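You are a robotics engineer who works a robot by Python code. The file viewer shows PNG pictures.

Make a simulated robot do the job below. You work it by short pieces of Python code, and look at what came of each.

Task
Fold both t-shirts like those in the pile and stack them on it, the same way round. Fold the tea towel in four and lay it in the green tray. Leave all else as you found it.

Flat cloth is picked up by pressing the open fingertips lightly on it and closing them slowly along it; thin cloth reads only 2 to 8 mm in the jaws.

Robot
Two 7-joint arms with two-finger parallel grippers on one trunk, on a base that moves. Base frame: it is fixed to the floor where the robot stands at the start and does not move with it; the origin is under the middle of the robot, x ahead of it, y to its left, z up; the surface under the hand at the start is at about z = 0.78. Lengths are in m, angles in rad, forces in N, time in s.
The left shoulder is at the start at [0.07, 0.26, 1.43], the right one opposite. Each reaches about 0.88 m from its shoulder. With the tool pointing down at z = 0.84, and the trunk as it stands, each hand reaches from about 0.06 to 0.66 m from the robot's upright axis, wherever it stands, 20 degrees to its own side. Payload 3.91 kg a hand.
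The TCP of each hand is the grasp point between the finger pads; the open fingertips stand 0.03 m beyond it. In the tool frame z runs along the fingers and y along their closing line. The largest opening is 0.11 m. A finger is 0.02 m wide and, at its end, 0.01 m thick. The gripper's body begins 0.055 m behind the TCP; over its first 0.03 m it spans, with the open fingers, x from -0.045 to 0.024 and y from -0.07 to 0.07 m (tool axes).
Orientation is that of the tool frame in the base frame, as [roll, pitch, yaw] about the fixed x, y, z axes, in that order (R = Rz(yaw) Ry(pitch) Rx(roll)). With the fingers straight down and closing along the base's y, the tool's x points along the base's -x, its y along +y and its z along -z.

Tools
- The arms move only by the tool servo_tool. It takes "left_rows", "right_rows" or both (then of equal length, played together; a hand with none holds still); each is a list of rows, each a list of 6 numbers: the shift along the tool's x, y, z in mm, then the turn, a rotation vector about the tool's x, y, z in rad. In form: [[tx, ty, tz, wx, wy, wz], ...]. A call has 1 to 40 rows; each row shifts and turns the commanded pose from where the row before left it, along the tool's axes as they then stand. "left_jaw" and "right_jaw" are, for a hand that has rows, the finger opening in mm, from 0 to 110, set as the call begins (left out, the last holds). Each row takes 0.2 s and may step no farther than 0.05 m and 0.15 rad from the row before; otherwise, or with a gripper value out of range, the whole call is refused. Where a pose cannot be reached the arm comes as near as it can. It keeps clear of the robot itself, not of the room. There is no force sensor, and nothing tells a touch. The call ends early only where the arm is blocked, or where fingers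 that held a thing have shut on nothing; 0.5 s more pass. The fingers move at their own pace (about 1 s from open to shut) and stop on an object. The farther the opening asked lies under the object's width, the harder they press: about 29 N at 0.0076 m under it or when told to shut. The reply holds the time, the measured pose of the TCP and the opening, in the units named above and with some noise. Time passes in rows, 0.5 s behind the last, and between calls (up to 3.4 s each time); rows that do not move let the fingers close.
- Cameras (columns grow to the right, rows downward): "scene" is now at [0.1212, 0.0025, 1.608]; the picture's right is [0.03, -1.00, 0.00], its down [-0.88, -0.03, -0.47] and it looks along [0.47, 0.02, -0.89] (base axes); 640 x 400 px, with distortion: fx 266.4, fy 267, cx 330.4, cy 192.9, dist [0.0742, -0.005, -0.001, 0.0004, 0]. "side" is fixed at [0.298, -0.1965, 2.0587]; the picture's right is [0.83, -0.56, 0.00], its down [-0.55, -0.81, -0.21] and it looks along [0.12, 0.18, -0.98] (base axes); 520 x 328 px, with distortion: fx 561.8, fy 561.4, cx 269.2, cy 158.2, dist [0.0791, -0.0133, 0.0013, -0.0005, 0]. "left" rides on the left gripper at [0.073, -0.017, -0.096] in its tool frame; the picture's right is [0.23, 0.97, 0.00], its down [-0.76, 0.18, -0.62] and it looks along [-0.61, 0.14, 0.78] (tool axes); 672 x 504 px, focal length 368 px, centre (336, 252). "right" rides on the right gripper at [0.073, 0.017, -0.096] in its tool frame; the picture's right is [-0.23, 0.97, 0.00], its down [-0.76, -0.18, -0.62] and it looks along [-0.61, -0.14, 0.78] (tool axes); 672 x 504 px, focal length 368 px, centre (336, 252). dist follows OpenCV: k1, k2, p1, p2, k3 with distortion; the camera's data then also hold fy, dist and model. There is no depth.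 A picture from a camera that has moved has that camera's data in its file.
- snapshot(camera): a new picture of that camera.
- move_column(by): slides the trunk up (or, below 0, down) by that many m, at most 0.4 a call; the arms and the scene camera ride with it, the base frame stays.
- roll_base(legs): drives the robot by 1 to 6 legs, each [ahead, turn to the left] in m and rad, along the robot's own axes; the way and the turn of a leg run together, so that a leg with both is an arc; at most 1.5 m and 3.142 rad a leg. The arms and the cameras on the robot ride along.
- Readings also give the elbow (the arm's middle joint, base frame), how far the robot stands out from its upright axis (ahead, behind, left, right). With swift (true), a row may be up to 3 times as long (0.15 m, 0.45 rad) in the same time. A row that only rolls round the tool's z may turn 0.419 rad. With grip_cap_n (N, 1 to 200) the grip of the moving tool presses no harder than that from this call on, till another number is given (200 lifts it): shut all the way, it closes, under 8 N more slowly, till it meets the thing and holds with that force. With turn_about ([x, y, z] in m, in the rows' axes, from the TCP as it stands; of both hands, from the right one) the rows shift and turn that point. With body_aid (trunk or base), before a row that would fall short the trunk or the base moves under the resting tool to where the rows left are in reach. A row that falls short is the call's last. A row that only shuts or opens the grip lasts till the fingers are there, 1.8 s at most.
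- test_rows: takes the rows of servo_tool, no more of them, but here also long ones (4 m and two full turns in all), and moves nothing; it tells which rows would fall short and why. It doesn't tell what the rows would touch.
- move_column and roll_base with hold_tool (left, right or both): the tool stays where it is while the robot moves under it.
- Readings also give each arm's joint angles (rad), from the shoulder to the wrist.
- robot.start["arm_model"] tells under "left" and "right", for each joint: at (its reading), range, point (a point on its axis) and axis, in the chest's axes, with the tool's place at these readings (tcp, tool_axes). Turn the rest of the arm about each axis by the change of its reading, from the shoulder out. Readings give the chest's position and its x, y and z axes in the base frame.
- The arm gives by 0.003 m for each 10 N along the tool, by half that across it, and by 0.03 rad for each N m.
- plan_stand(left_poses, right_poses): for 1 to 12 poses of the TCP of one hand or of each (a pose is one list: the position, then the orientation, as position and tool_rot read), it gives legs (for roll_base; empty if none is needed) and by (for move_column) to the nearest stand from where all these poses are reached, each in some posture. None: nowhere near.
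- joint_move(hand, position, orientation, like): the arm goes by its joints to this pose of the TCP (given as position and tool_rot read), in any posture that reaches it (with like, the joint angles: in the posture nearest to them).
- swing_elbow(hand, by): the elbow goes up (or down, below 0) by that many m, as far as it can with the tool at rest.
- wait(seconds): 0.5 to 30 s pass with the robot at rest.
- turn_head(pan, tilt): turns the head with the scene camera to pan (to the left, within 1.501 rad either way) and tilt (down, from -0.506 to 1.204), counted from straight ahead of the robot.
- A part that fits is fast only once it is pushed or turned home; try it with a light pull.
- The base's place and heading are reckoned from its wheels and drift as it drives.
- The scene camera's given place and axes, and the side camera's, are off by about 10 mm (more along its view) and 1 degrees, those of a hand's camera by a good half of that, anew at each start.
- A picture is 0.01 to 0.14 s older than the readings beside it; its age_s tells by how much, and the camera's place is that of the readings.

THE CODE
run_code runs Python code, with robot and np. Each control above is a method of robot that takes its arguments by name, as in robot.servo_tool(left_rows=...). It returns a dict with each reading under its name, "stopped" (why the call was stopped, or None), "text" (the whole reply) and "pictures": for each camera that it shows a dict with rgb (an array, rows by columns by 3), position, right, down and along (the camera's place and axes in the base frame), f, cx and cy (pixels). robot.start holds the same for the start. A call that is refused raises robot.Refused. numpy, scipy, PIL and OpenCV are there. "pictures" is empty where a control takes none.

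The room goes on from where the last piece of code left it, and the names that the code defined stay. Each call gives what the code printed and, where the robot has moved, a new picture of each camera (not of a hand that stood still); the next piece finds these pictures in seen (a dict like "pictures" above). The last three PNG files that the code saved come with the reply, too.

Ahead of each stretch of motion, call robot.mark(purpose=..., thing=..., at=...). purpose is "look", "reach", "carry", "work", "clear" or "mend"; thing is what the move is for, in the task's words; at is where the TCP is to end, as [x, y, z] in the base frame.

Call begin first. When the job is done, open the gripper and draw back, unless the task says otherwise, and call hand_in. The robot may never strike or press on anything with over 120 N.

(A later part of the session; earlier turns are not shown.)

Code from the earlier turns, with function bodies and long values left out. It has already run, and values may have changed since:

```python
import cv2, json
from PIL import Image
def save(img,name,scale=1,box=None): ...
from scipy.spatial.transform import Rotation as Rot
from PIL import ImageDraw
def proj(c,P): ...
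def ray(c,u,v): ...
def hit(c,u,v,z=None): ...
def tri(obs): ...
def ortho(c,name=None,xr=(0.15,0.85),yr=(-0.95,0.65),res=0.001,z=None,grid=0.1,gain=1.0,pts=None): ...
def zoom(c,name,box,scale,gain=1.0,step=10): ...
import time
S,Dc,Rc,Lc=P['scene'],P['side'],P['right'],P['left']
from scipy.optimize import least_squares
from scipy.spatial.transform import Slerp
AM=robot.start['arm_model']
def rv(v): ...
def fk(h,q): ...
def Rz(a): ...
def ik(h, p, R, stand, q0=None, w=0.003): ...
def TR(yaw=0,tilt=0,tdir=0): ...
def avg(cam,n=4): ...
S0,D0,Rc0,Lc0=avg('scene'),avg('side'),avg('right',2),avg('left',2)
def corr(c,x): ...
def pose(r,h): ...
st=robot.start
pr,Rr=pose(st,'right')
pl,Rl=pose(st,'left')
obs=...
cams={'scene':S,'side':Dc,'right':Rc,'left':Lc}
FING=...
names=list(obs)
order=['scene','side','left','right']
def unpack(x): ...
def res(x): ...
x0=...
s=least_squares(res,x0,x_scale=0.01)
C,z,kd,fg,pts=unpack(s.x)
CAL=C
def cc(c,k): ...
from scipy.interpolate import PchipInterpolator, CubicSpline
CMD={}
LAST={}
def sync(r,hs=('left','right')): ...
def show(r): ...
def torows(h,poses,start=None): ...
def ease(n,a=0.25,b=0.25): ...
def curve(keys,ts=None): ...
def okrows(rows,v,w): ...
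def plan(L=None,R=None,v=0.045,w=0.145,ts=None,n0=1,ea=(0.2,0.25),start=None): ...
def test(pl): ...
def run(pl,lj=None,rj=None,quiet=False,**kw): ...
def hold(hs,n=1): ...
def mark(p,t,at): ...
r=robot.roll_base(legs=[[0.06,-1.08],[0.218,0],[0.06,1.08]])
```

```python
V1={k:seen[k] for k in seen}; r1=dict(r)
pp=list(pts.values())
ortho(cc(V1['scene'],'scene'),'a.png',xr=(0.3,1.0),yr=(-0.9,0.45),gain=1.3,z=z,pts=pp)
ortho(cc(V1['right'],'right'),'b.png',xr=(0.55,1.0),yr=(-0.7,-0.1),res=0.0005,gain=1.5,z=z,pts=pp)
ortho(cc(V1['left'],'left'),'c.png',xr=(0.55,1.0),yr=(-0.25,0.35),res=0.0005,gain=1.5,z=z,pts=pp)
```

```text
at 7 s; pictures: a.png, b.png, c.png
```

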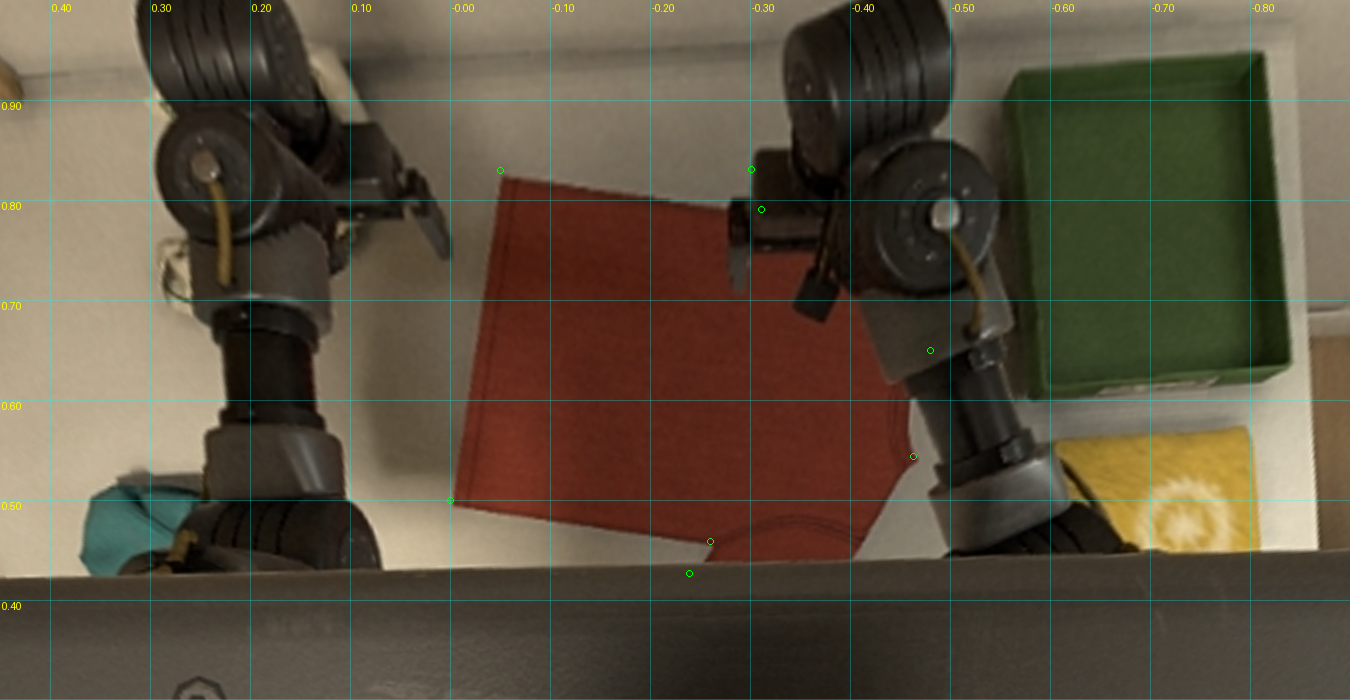

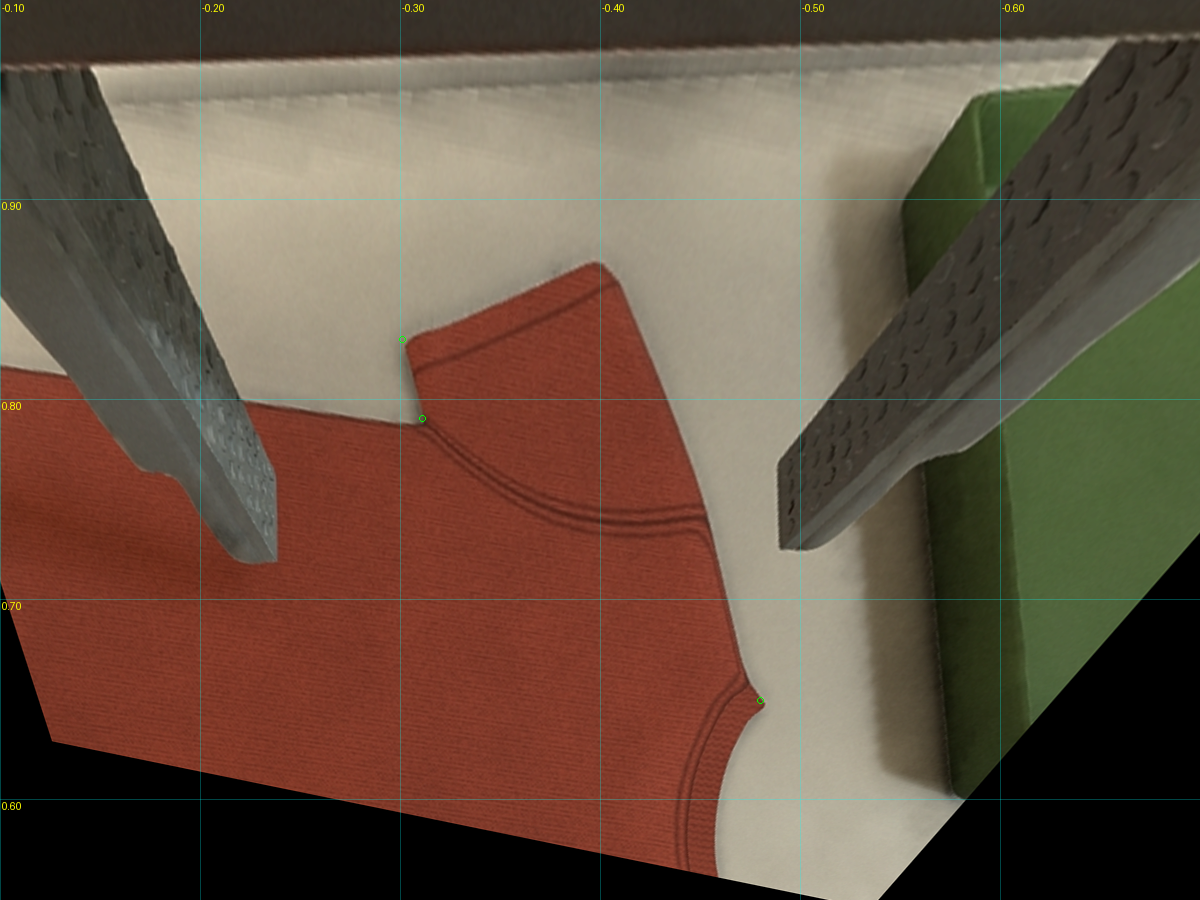

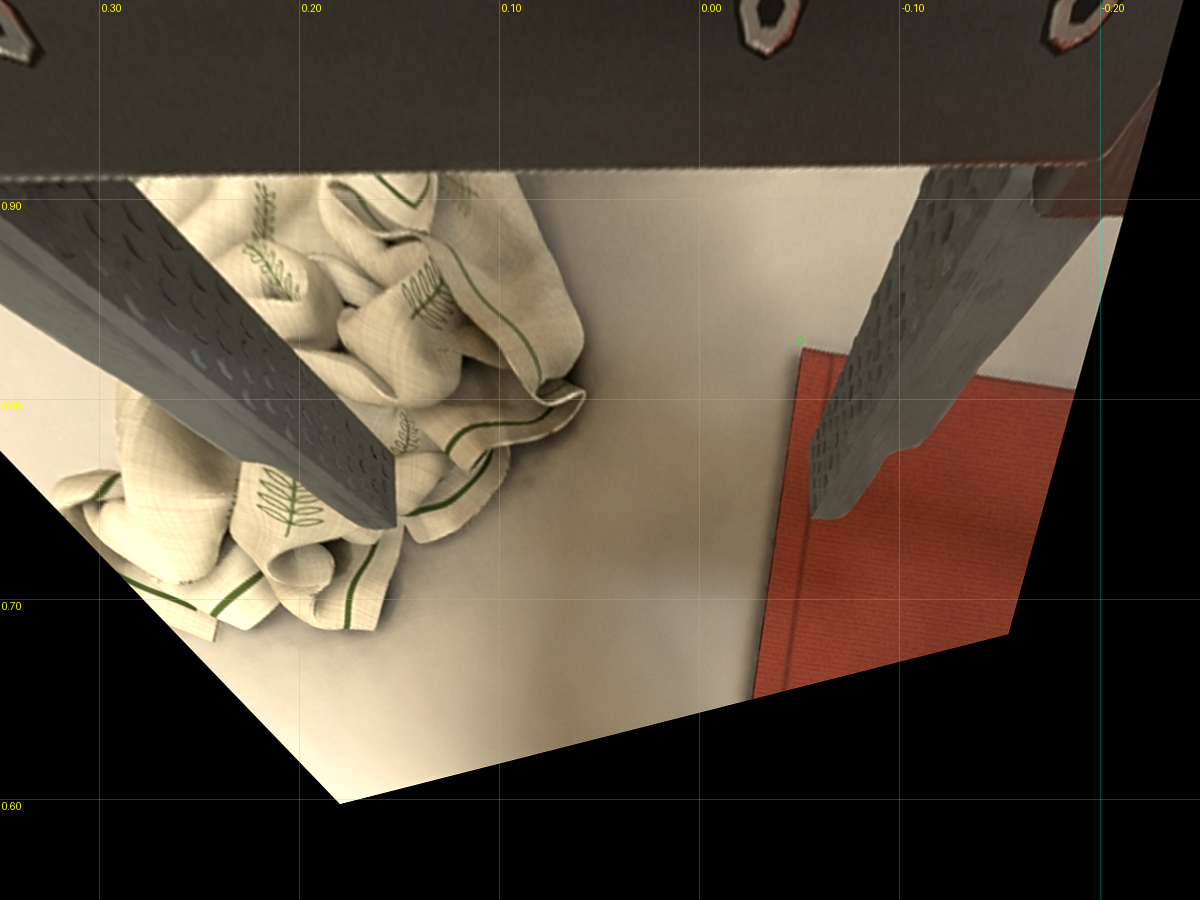

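```python
ZT=0.781
O=np.array([0.6647-0.0035,-0.0254-0.002]); es=np.array([-0.151,-0.9885]); ew=np.array([0.9885,-0.151])
def SW(s,w,z): return np.r_[O+s*es+w*ew,z]
YL,YR=-98.7,81.3
print(SW(0,0.167,0),SW(0.337,0.261,0))
pl_=plan(L=[(SW(0.014,0.152,0.965),TR(YL))],R=[(SW(0.336,0.242,0.965),TR(YR))])
print(len(pl_['left']))
t2={'left':pl_['left']+[(SW(0.014,0.152,0.93),TR(YL))],'right':pl_['right']+[(SW(0.336,0.242,0.93),TR(YR))]}
test(t2)
```

```text
[ 0.8263 -0.0526  0.    ] [ 0.8683 -0.3999  0.    ]
16
left hand would fall short: row 5, 6, 7, 8, 9, 10, 11, 12, 13, 14, 15 (row 5: the arm would meet the robot's body; short by 0.008 m and 0.087 rad; another posture of the arm reaches the last pose; with body_aid the robot looks for a place from which the rows are in reach)
right hand would fall short: row 2, 3, 4, 5, 6, 7, 8, 9, 10, 11, 12, 13, 14, 15 (row 2: the arm would meet the robot's body; short by 0.003 m and 0.017 rad; another posture of the arm reaches the last pose; with body_aid the robot looks for a place from which the rows are in reach)
at 7 s; pictures: scene, side
```

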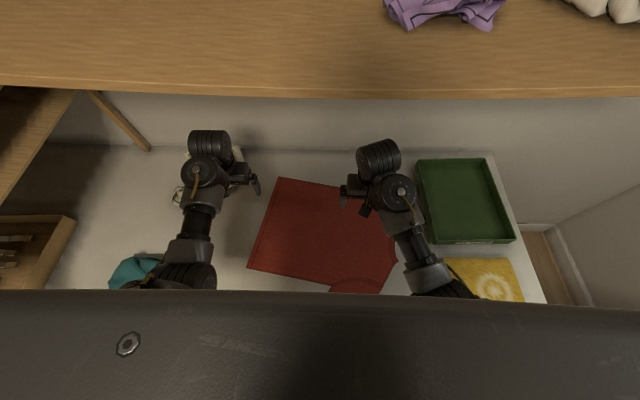

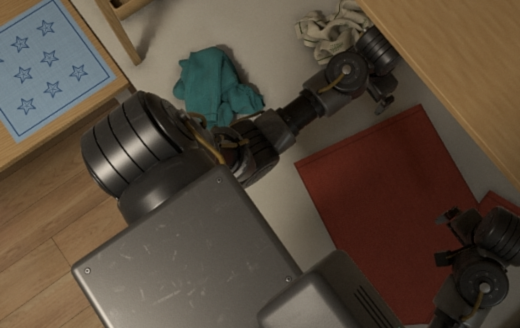

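```python
def tq(pl):
    r=robot.test_rows(**{h+'_rows':torows(h,o) for h,o in pl.items()}); return r['text']
for yl,yr in((YL,YR),(YL+180,YR-180)):
  for zz in (0.93,0.95):
    pl_=plan(L=[(SW(0.0,0.13,zz),TR(yl*0.3)),(SW(0.014,0.152,zz),TR(yl))],R=[(SW(0.33,0.21,zz),TR(yr*0.25)),(SW(0.336,0.242,zz),TR(yr))])
    print(yl,yr,zz,len(pl_['left']),tq(pl_))
```

```text
-98.7 81.3 0.93 19 every row is in reach
-98.7 81.3 0.95 19 every row is in reach
81.3 -98.7 0.93 20 every row is in reach
81.3 -98.7 0.95 20 every row is in reach
at 7 s; pictures: scene, side
```

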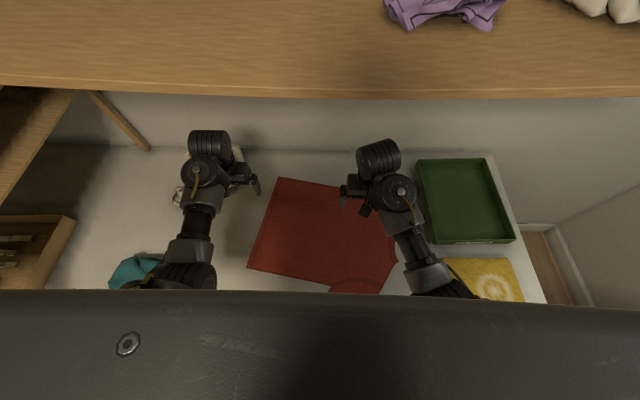

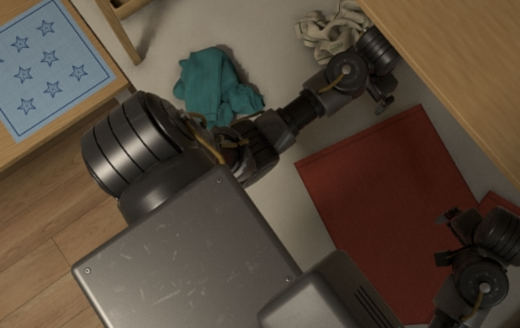

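```python
def tip(p,R): return (np.array(p,float)-0.03*R[:,2],R)
def arc(sw,s,w0,w1,yaw,lean0,lean1,tdir,z0,z1,k=0.85,n=7,dz=0,s1=None):
    out=[]; r=abs(w1-w0)/2; s1=s if s1 is None else s1
    for th in np.linspace(0,np.pi,n+1)[1:]:
        f=th/np.pi; w=(w0+w1)/2+(w0-w1)/2*np.cos(th)
        out.append(tip(sw(s+(s1-s)*f,w,z0+(z1-z0)*f+k*r*np.sin(th)+dz),TR(yaw,lean0+(lean1-lean0)*min(1,f*1.4),tdir)))
    return out
for dz in (0.09,0.10,0.12):
    kL=[(SW(0.0,0.13,0.95),TR(YL*0.3)),(SW(0.014,0.152,0.95),TR(YL)),(SW(0.014,0.152,0.808+dz),TR(YL))]+arc(SW,0.014,0.152,0.03,YL,0,35,-8.7,0.78,0.803,dz=dz)
    kR=[(SW(0.33,0.21,0.95),TR(YR*0.25)),(SW(0.336,0.242,0.95),TR(YR)),(SW(0.336,0.242,0.808+dz),TR(YR))]+arc(SW,0.336,0.242,-0.055,YR,0,35,-8.7,0.78,0.803,dz=dz)
    print(dz,tq({'left':kL,'right':kR}))
```

```text
0.09 right hand would fall short: row 6, 7, 8, 9, 10 (row 6: the arm would meet the robot's body; short by 0.066 m and 0.122 rad; another posture of the arm reaches the last pose; with body_aid the robot looks for a place from which the rows are in reach)
0.1 right hand would fall short: row 6, 7, 8, 9, 10 (row 6: the arm would meet the robot's body; short by 0.021 m and 0.035 rad; another posture of the arm reaches the last pose; with body_aid the robot looks for a place from which the rows are in reach)
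0.12 right hand would fall short: row 6, 7, 8, 9, 10 (row 6: the arm would meet the robot's body; short by 0.054 m and 0.105 rad; another posture of the arm reaches the last pose; with body_aid the robot looks for a place from which the rows are in reach)
at 7 s; pictures: scene, side
```

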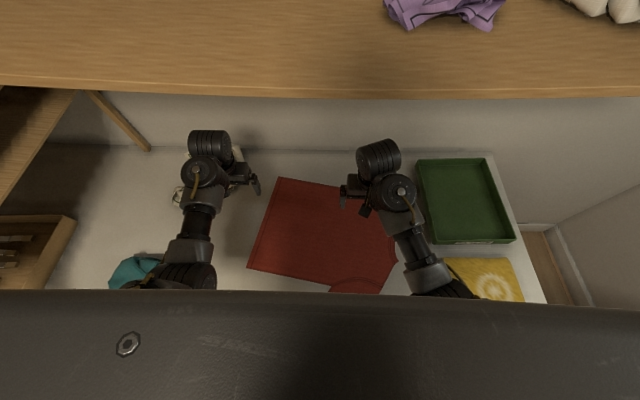

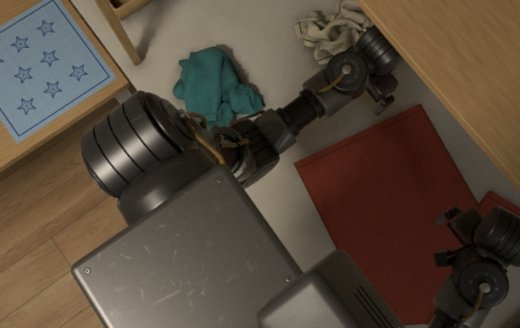

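```python
def arc(sw,s,w0,w1,yaw,lean0,lean1,tdir,z0,z1,k=0.85,n=7,dz=0,s1=None,rate=1.4):
    out=[]; r=abs(w1-w0)/2; s1=s if s1 is None else s1
    for th in np.linspace(0,np.pi,n+1)[1:]:
        f=th/np.pi; w=(w0+w1)/2+(w0-w1)/2*np.cos(th)
        out.append(tip(sw(s+(s1-s)*f,w,z0+(z1-z0)*f+k*r*np.sin(th)+dz),TR(yaw,lean0+(lean1-lean0)*min(1,f*rate),tdir)))
    return out
for dz,ln,rate,k in ((0.08,40,2.2,0.75),(0.09,40,2.2,0.75),(0.09,45,2.2,0.8)):
    kR=[(SW(0.33,0.21,0.95),TR(YR*0.25)),(SW(0.336,0.242,0.95),TR(YR)),(SW(0.336,0.242,0.808+dz),TR(YR))]+arc(SW,0.336,0.242,-0.055,YR,0,ln,-8.7,0.78,0.803,dz=dz,rate=rate,k=k)
    print(dz,tq({'right':kR}))
```

```text
0.08 every row is in reach
0.09 every row is in reach
0.09 every row is in reach
at 7 s; pictures: scene, side
```

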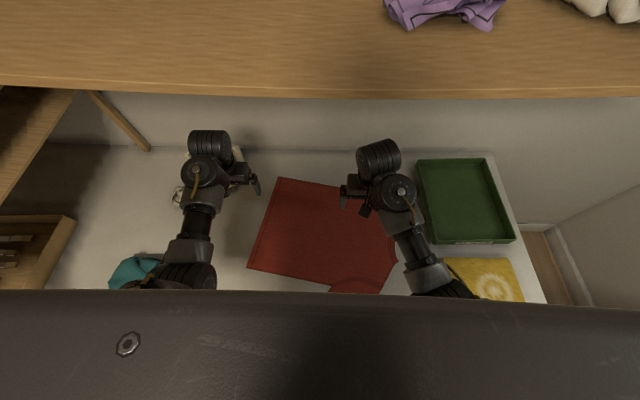

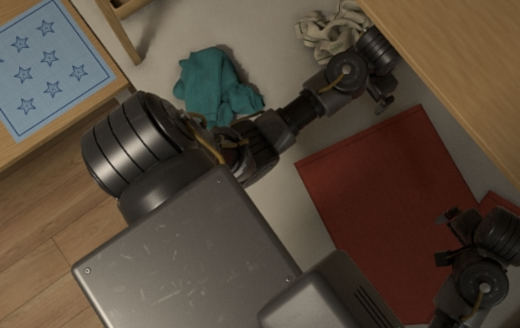

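```python
mark('reach','red t-shirt',SW(0.336,0.242,0.84))
pl_=plan(L=[(SW(0.0,0.13,0.925),TR(YL*0.3)),(SW(0.014,0.152,0.93),TR(YL))],R=[(SW(0.33,0.21,0.95),TR(YR*0.25)),(SW(0.336,0.242,0.93),TR(YR))])
print(tq(pl_))
r=run(pl_,lj=34,rj=40)
if not r['stopped']:
    Va={k:robot.snapshot(camera=k)['pictures'][k] for k in('left','right')}
    r=robot.move_column(by=-0.09)
    for h in CMD: CMD[h]=(CMD[h][0]+[0,0,-0.09],CMD[h][1])
    show(r)
```

```text
every row is in reach
t 11.3 stopped None base [0.1977, -0.253, 0.024] chest z 1.4296
  left [ 0.8096 -0.0639  0.9298] w 0.0345 err [ 0.3  0.3 -0.2] [-0.002  0.002  0.002] elbow [0.522, -0.001, 1.153] q [ 0.67 -0.04 -0.05  0.89 -0.72 -1.56 -0.96]
  right [ 0.8497 -0.3963  0.9298] w 0.0399 err [ 0.  -0.2 -0.2] [-0.002  0.002 -0.001] elbow [0.575, -0.483, 1.202] q [ 0.85 -0.04 -0.19  0.57 -0.63 -1.38 -0.61]
t 13.0 stopped None base [0.1977, -0.253, 0.024] chest z 1.3398
  left [ 0.809  -0.0644  0.8403] w 0.0345 err [-0.3 -0.2  0.3] [-0.003  0.002  0.003] elbow [0.522, -0.002, 1.063] q [ 0.67 -0.04 -0.05  0.89 -0.72 -1.57 -0.96]
  right [ 0.8494 -0.3961  0.8407] w 0.0399 err [-0.3 -0.   0.7] [-0.002  0.002 -0.003] elbow [0.576, -0.483, 1.112] q [ 0.85 -0.04 -0.19  0.57 -0.64 -1.38 -0.61]
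at 13 s; pictures: scene, right, left, side
```

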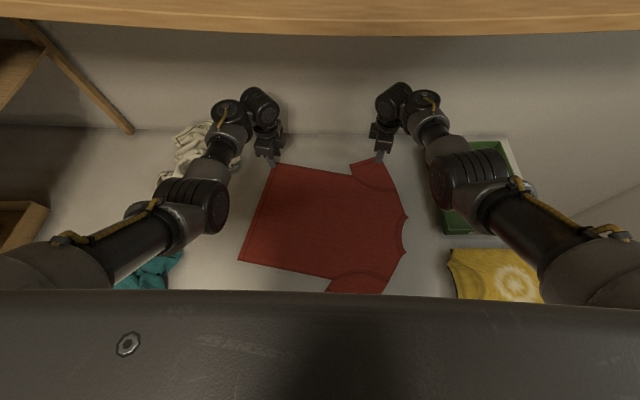

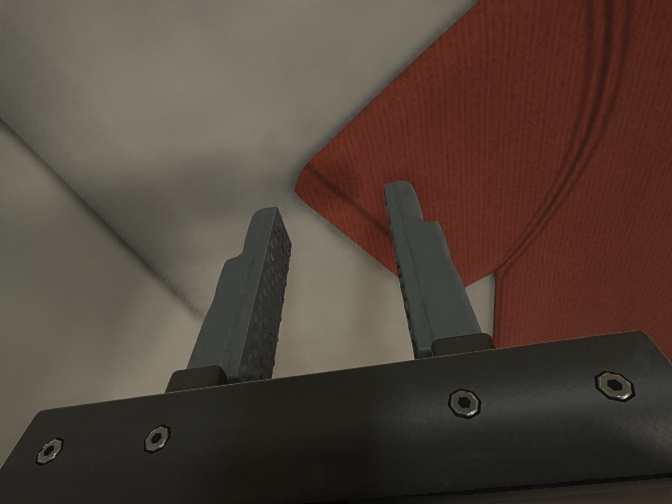

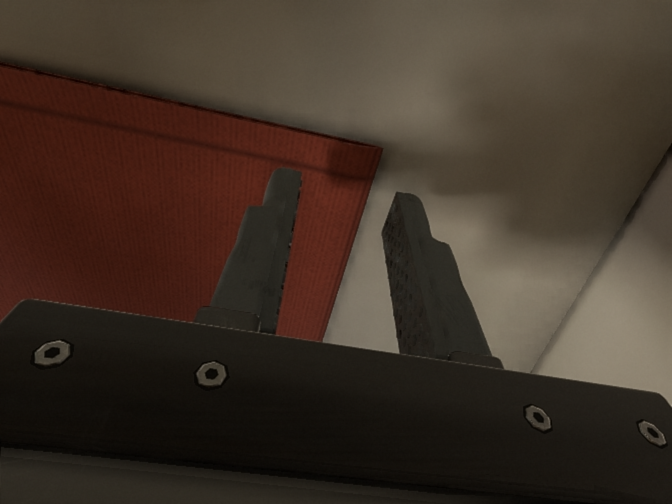

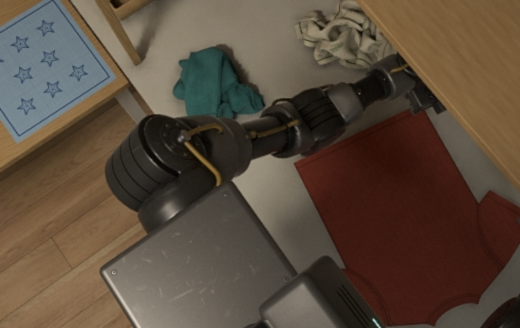

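```python
V2=dict(seen)
def fingers(p,R,w,z=None):
    out=[]
    for sg in(1,-1):
        for a in(0.01,-0.01):
            for b in(w/2,w/2+0.01):
                q=p+R@np.array([a,sg*b,0.03]); out.append(q)
    return out
def near(c,h,name,ctr,z=None,half=0.09,gain=1.6,pts=None,res=0.00025):
    ortho(cc(c,h),name,xr=(ctr[0]-half,ctr[0]+half),yr=(ctr[1]-half,ctr[1]+half),res=res,z=z,grid=0.02,gain=gain,pts=pts)
def hcat(names,out):
    ims=[Image.open(n) for n in names]; W=sum(i.width for i in ims); H=max(i.height for i in ims)
    I=Image.new('RGB',(W,H)); x=0
    for i in ims: I.paste(i,(x,0)); x+=i.width
    I.save(out)
    import os
    for n in names: os.remove(n)
for h,nm in(('left','a.png'),('right','b.png')):
    near(Va[h],h,'t1.png',CMD[h][0],z=0.783,pts=fingers(*CMD[h],LAST[h+'_grip_width']))
    near(V2[h],h,'t2.png',CMD[h][0],z=0.783,pts=fingers(*CMD[h],LAST[h+'_grip_width']))
    hcat(['t1.png','t2.png'],nm)
print(tri([(cc(V1['left'],'left'),201,250),(cc(V2['left'],'left'),382.5,148)]))
print(tri([(cc(V1['right'],'right'),401,245),(cc(V2['right'],'right'),496,271)]))
```

```text
(array([ 0.8225, -0.05  ,  0.7856]), [0.0014933313879229167, 0.0014933313879228356])
(array([ 0.7876, -0.3088,  0.7804]), [0.0011913290507676066, 0.001191329050767584])
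at 13 s; pictures: a.png, b.png
```

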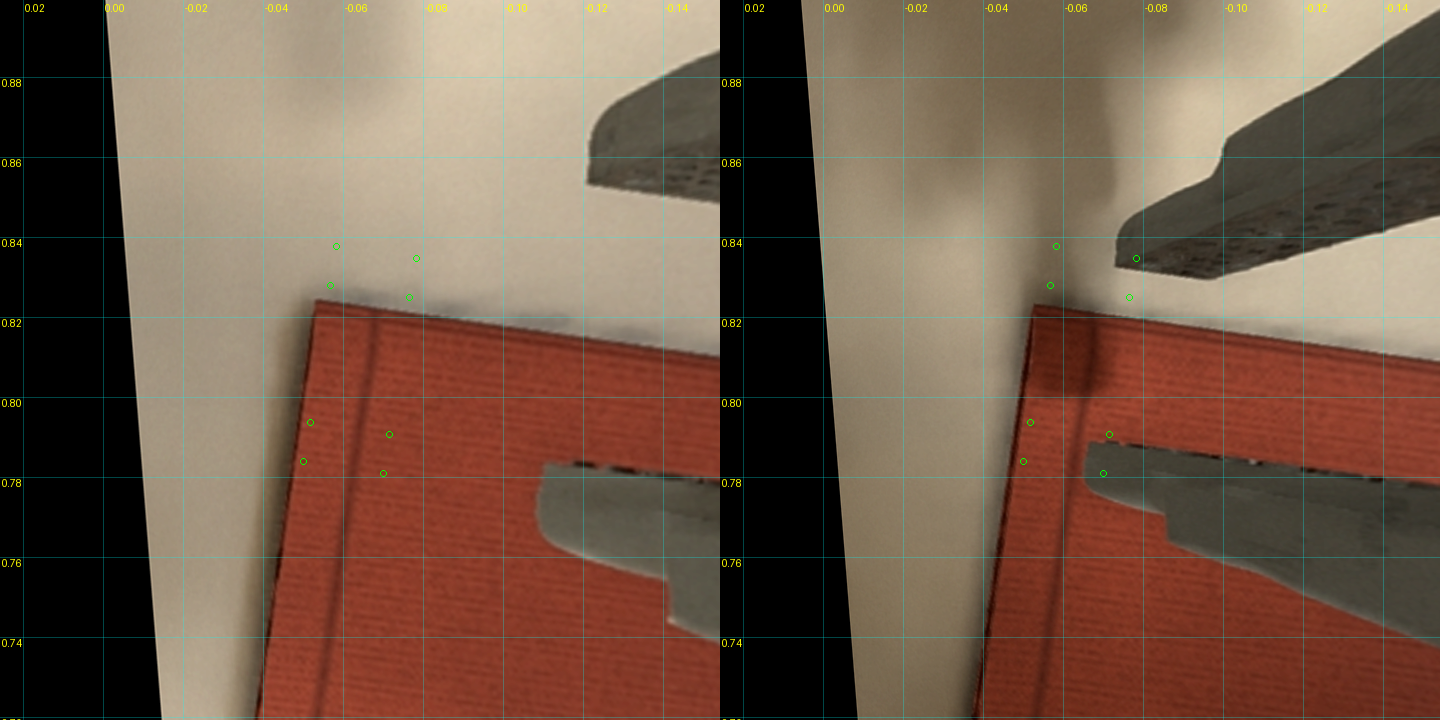

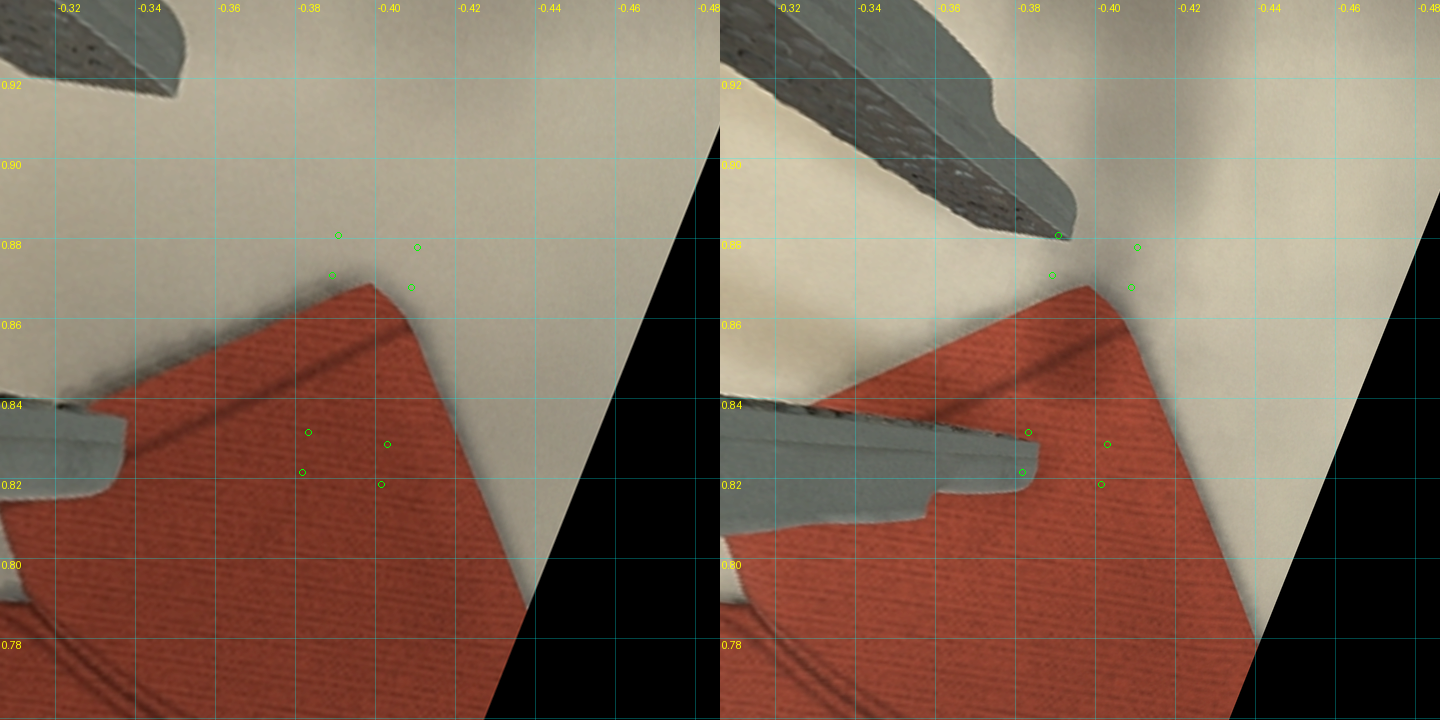

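```python
mark('reach','red t-shirt',SW(0.336,0.242,0.809))
pl_=plan(L=[(SW(0.014,0.149,0.809),TR(YL))],R=[(SW(0.336,0.241,0.809),TR(YR))],n0=4,ea=(0.1,0.7))
r=run(pl_)
```

```text
t 14.8 stopped None base [0.1977, -0.253, 0.024] chest z 1.3398
  left [ 0.8067 -0.064   0.812 ] w 0.0337 err [ 0.3 -0.3  3. ] [0.001 0.006 0.002] elbow [0.525, 0.005, 1.066] q [ 0.68 -0.01 -0.13  0.78 -0.65 -1.45 -0.98]
  right [ 0.8491 -0.3965  0.8121] w 0.0399 err [ 0.4 -0.6  3.1] [-0.001  0.004 -0.003] elbow [0.585, -0.475, 1.126] q [ 0.89 -0.06 -0.25  0.38 -0.49 -1.23 -0.72]
at 15 s; pictures: scene, right, left, side
```

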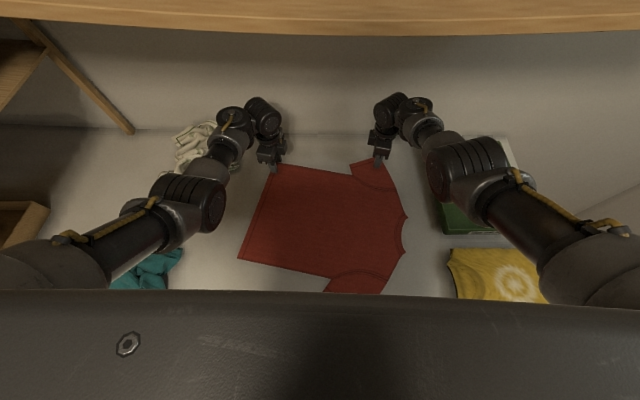

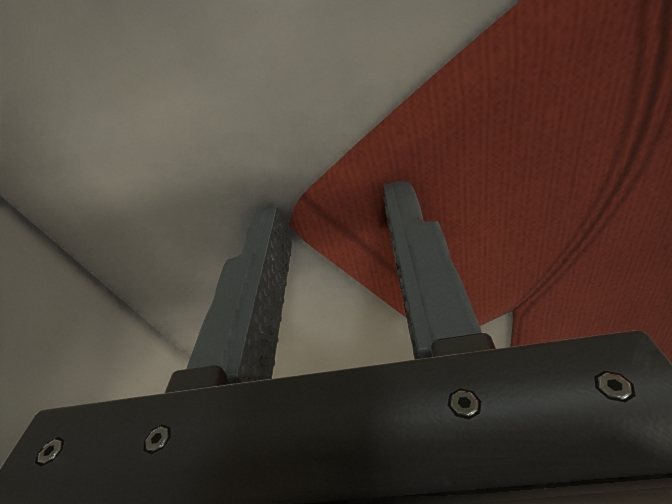

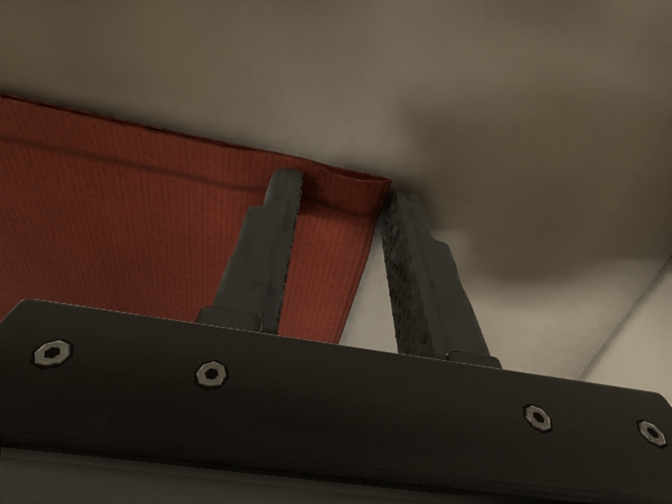

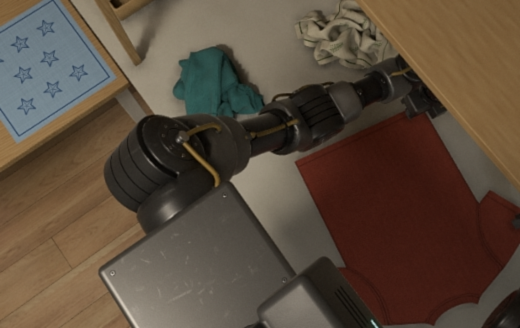

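```python
mark('work','red t-shirt',SW(0.336,0.241,0.811))
pl_={h:[(CMD[h][0]+[0,0,0.0015],CMD[h][1])]*6 for h in CMD}
t0=time.time()
r=run(pl_,lj=0,rj=0,grip_cap_n=7.5); print(time.time()-t0); print(r['text'])
```

```text
t 16.5 stopped None base [0.1977, -0.253, 0.024] chest z 1.3398
  left [ 0.8061 -0.0641  0.8122] w 0.0138 err [-0.3 -0.4  1.7] [ 0.003  0.005 -0.004] elbow [0.524, 0.005, 1.065] q [ 0.68 -0.01 -0.13  0.79 -0.66 -1.45 -0.98]
  right [ 0.8484 -0.396   0.8123] w 0.0196 err [-0.3 -0.1  1.8] [ 0.     0.002 -0.001] elbow [0.583, -0.476, 1.124] q [ 0.88 -0.06 -0.25  0.4  -0.51 -1.24 -0.71]
22.90499448776245
clock: 16.5
left_position: [0.8061, -0.0641, 0.8122]
left_tool_rot: [-3.136, -0.002, 1.415]
left_grip_width: 0.0138
left_joint angles: [0.681, -0.014, -0.134, 0.792, -0.658, -1.452, -0.981]
left_elbow: [0.524, 0.005, 1.065]
right_position: [0.8484, -0.396, 0.8123]
right_tool_rot: [3.14, 0.0, -1.724]
right_grip_width: 0.0196
right_joint angles: [0.885, -0.056, -0.253, 0.396, -0.508, -1.236, -0.709]
right_elbow: [0.583, -0.476, 1.124]
left joints allow a turn about the tool's z of: [3.84, -6.283]
right joints allow a turn about the tool's z of: [4.887, -2.443]
trunk travel left (down, up): [-0.85, 0.09]
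robot x, y, heading: [0.1977, -0.253, 0.024]
stands out: [0.71, 0.28, 0.32, 0.32]
chest position: [0.1963, -0.2533, 1.3398]
chest axes: [[0.9998, 0.0208, 0.0009], [-0.0208, 0.9998, 0.0001], [-0.0009, -0.0002, 1.0]]
head pan, tilt: [0.033, 1.087]
at 17 s; pictures: scene, right, left, side
```

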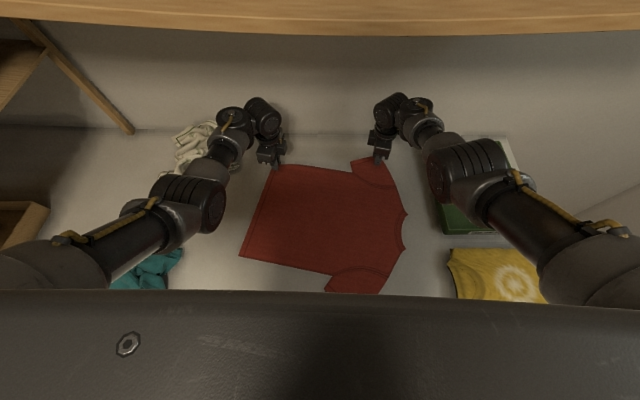

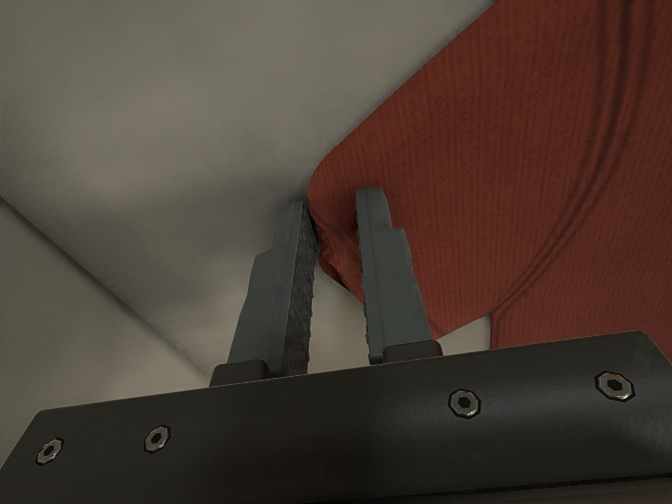

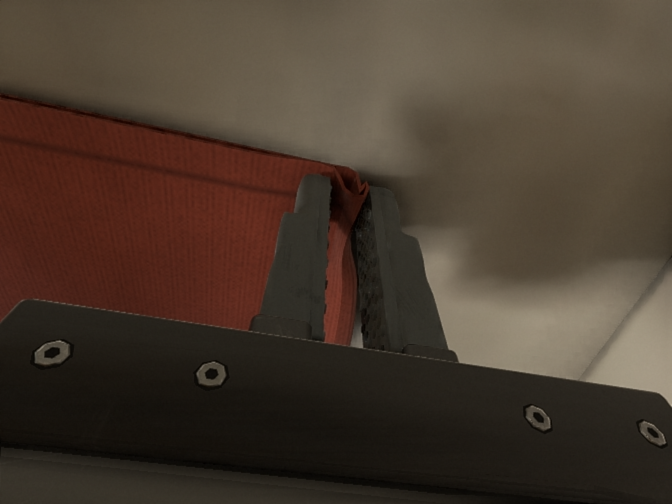

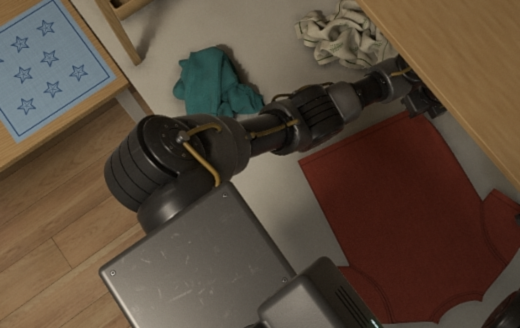

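```python
r=run(hold(['left','right'],3),lj=0,rj=0,grip_cap_n=25)
```

```text
t 18.5 stopped None base [0.1977, -0.253, 0.024] chest z 1.3398
  left [ 0.8061 -0.064   0.8123] w 0.0041 err [-0.3 -0.3  1.8] [-0.003  0.001  0.003] elbow [0.523, 0.005, 1.064] q [ 0.68 -0.01 -0.13  0.8  -0.66 -1.45 -0.98]
  right [ 0.8484 -0.3958  0.8123] w 0.0032 err [-0.3  0.1  1.8] [0.002 0.001 0.002] elbow [0.583, -0.476, 1.124] q [ 0.88 -0.06 -0.25  0.4  -0.51 -1.23 -0.71]
at 19 s; pictures: scene, right, left, side
```

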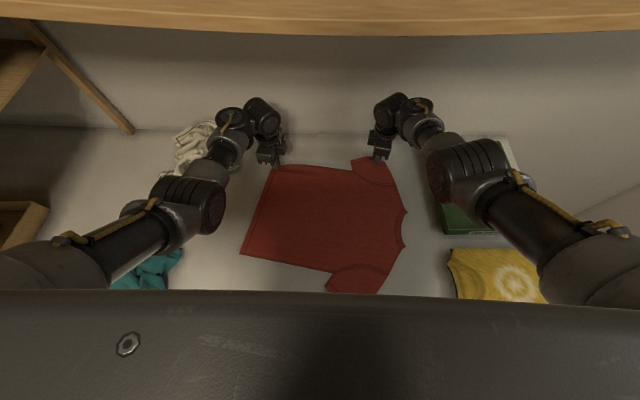

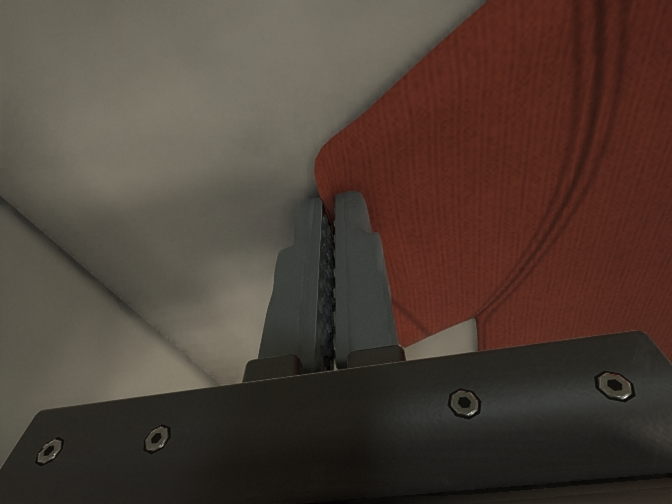

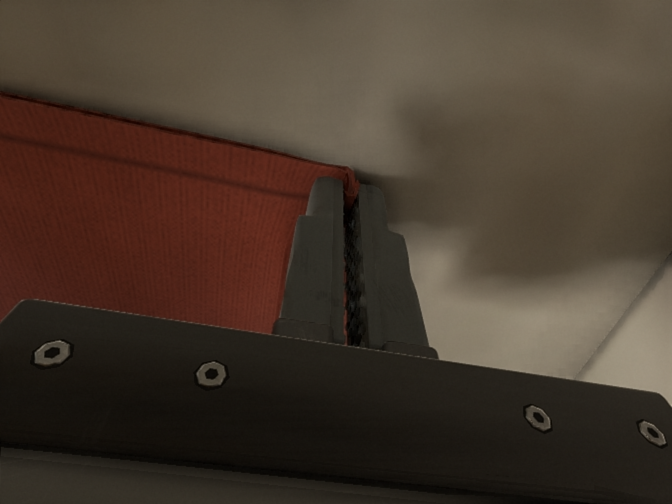

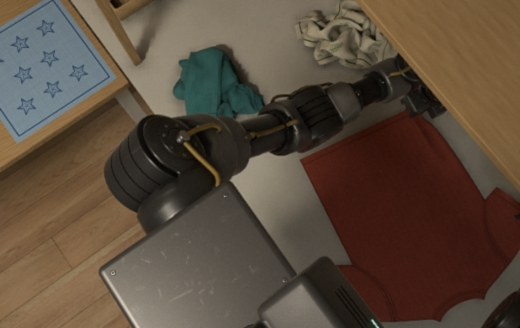

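```python
def top(name='a.png',cam='scene',c=None,xr=(0.35,0.95),yr=(-0.6,0.1),res=0.0006,gain=1.7,z=None,pts=None,grid=0.05):
    c=seen[cam] if c is None else c
    ortho(cc(c,cam),name,xr=xr,yr=yr,res=res,gain=gain,z=z,pts=pts,grid=grid)
ZT=0.782
def orthoSW(c,cam,name,O_,es_,ew_,sr=(-0.06,0.52),wr=(-0.3,0.3),res=0.0006,z=0.785,gain=1.7,grid=0.05):
    c=cc(c,cam); ss=np.arange(sr[0],sr[1],res); ws=np.arange(wr[1],wr[0],-res); Sg,Wg=np.meshgrid(ss,ws)
    XY=O_+Sg[...,None]*es_+Wg[...,None]*ew_
    uv=proj(c,np.concatenate([XY,np.full(Sg.shape+(1,),z)],-1)).astype(np.float32)
    im=np.clip(cv2.remap(c['rgb'],uv[...,0],uv[...,1],cv2.INTER_CUBIC).astype(float)*gain,0,255).astype(np.uint8)
    I=Image.fromarray(im);D=ImageDraw.Draw(I,'RGBA')
    for w in np.arange(np.ceil(wr[0]/grid)*grid,wr[1],grid):
        y=(wr[1]-w)/res; D.line([(0,y),(I.width,y)],fill=(0,255,255,70)); D.text((2,y),'%.2f'%w,fill=(255,255,0,255))
    for s_ in np.arange(np.ceil(sr[0]/grid)*grid,sr[1],grid):
        x=(s_-sr[0])/res; D.line([(x,0),(x,I.height)],fill=(0,255,255,70)); D.text((x+2,2),'%.2f'%s_,fill=(255,255,0,255))
    I.save(name)
orthoSW(seen['scene'],'scene','a.png',O,es,ew)
```

```text
at 19 s; pictures: a.png
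```

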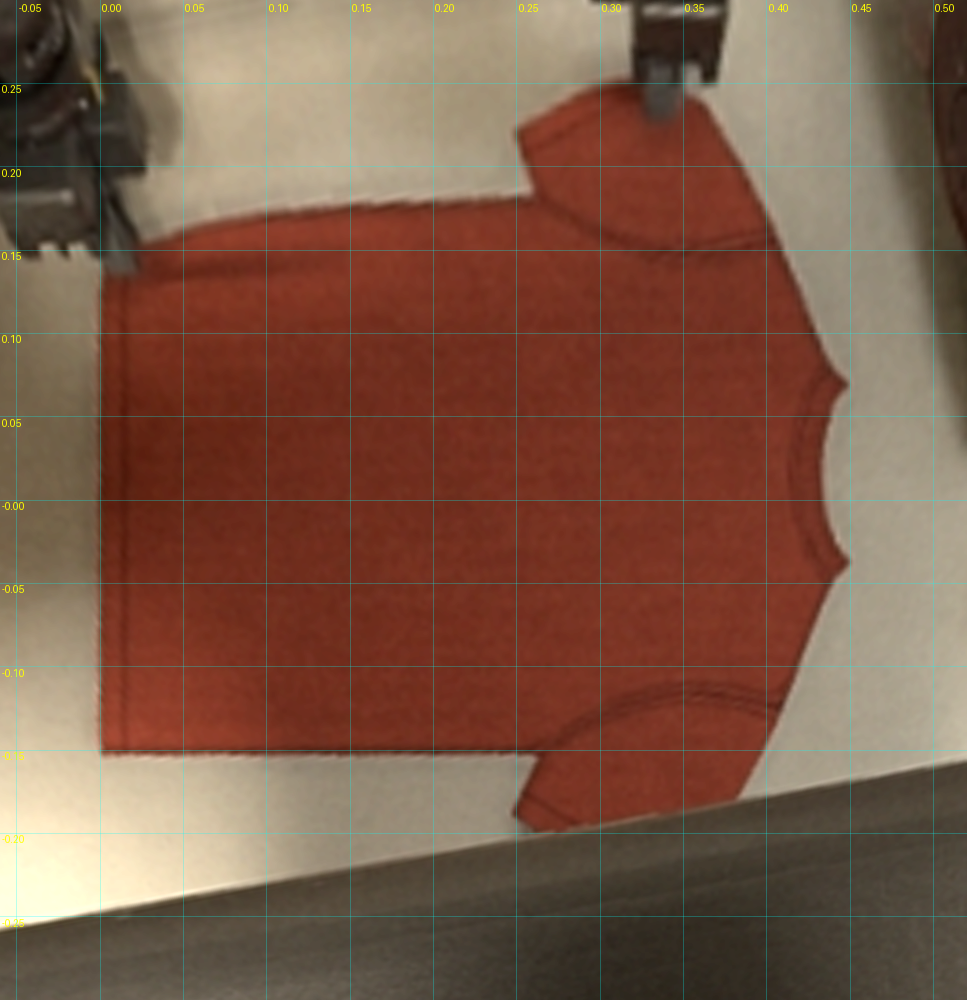

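```python
kL=arc(SW,0.014,0.149,0.054,YL,0,35,-8.7,0.782,0.800,k=0.75,rate=1.6)
kR=arc(SW,0.336,0.241,-0.036,YR,0,40,-8.7,0.782,0.801,k=0.78,rate=2.2)
pl_=plan(L=kL,R=kR,v=0.035,ts=np.linspace(0,1,8))
print(len(pl_['left']),tq(pl_))
mark('work','red t-shirt',kR[-1][0])
r=run(pl_)
```

```text
18 every row is in reach
t 22.5 stopped None base [0.1977, -0.253, 0.024] chest z 1.3397
  left [ 0.6954 -0.047   0.8245] w 0.0039 err [-0.1 -0.2 -0.1] [ 0.002 -0.     0.005] elbow [0.327, 0.135, 0.988] q [ 0.12  0.38 -0.54  1.77 -0.26 -1.09 -0.83]
  right [ 0.556  -0.3514  0.8237] w 0.0032 err [ 0.2 -0.2 -0.3] [ 0.001  0.003 -0.   ] elbow [0.479, -0.614, 1.038] q [ 0.6   0.37 -1.61  1.92 -0.82 -1.71  1.  ]
at 23 s; pictures: scene, right, left, side
```

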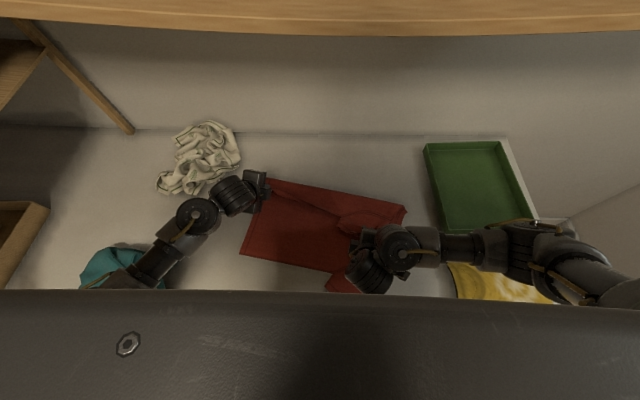

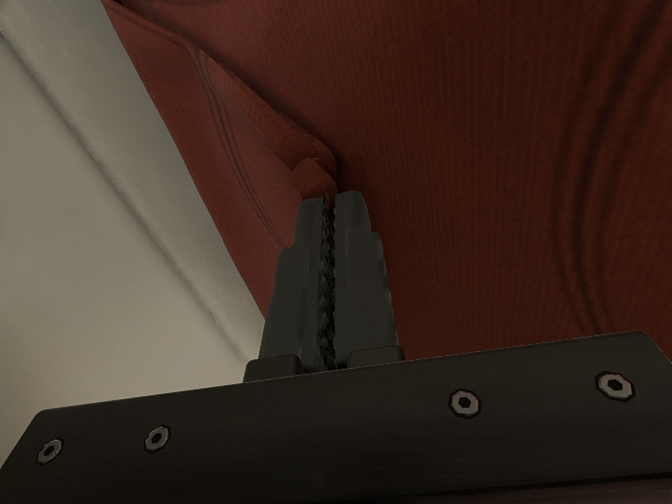

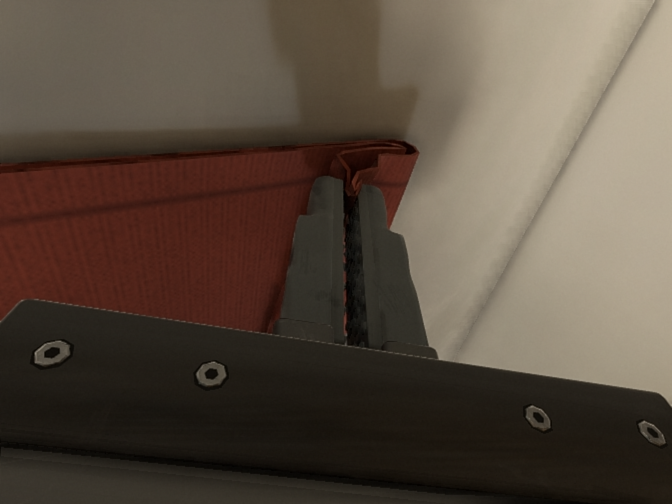

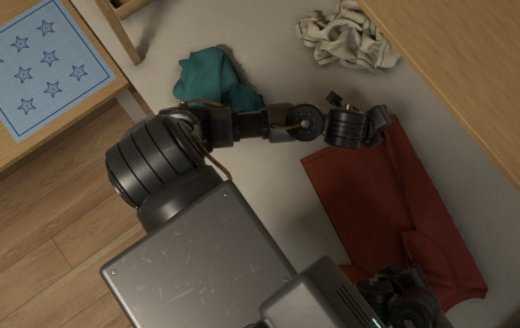

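```python
orthoSW(seen['scene'],'scene','a.png',O,es,ew,gain=2)
orthoSW(seen['side'],'side','b.png',O,es,ew,gain=2)
zoom(seen['left'],'c.png',(250,100,470,260),5,2.2,0)
```

```text
at 23 s; pictures: a.png, b.png, c.png
```

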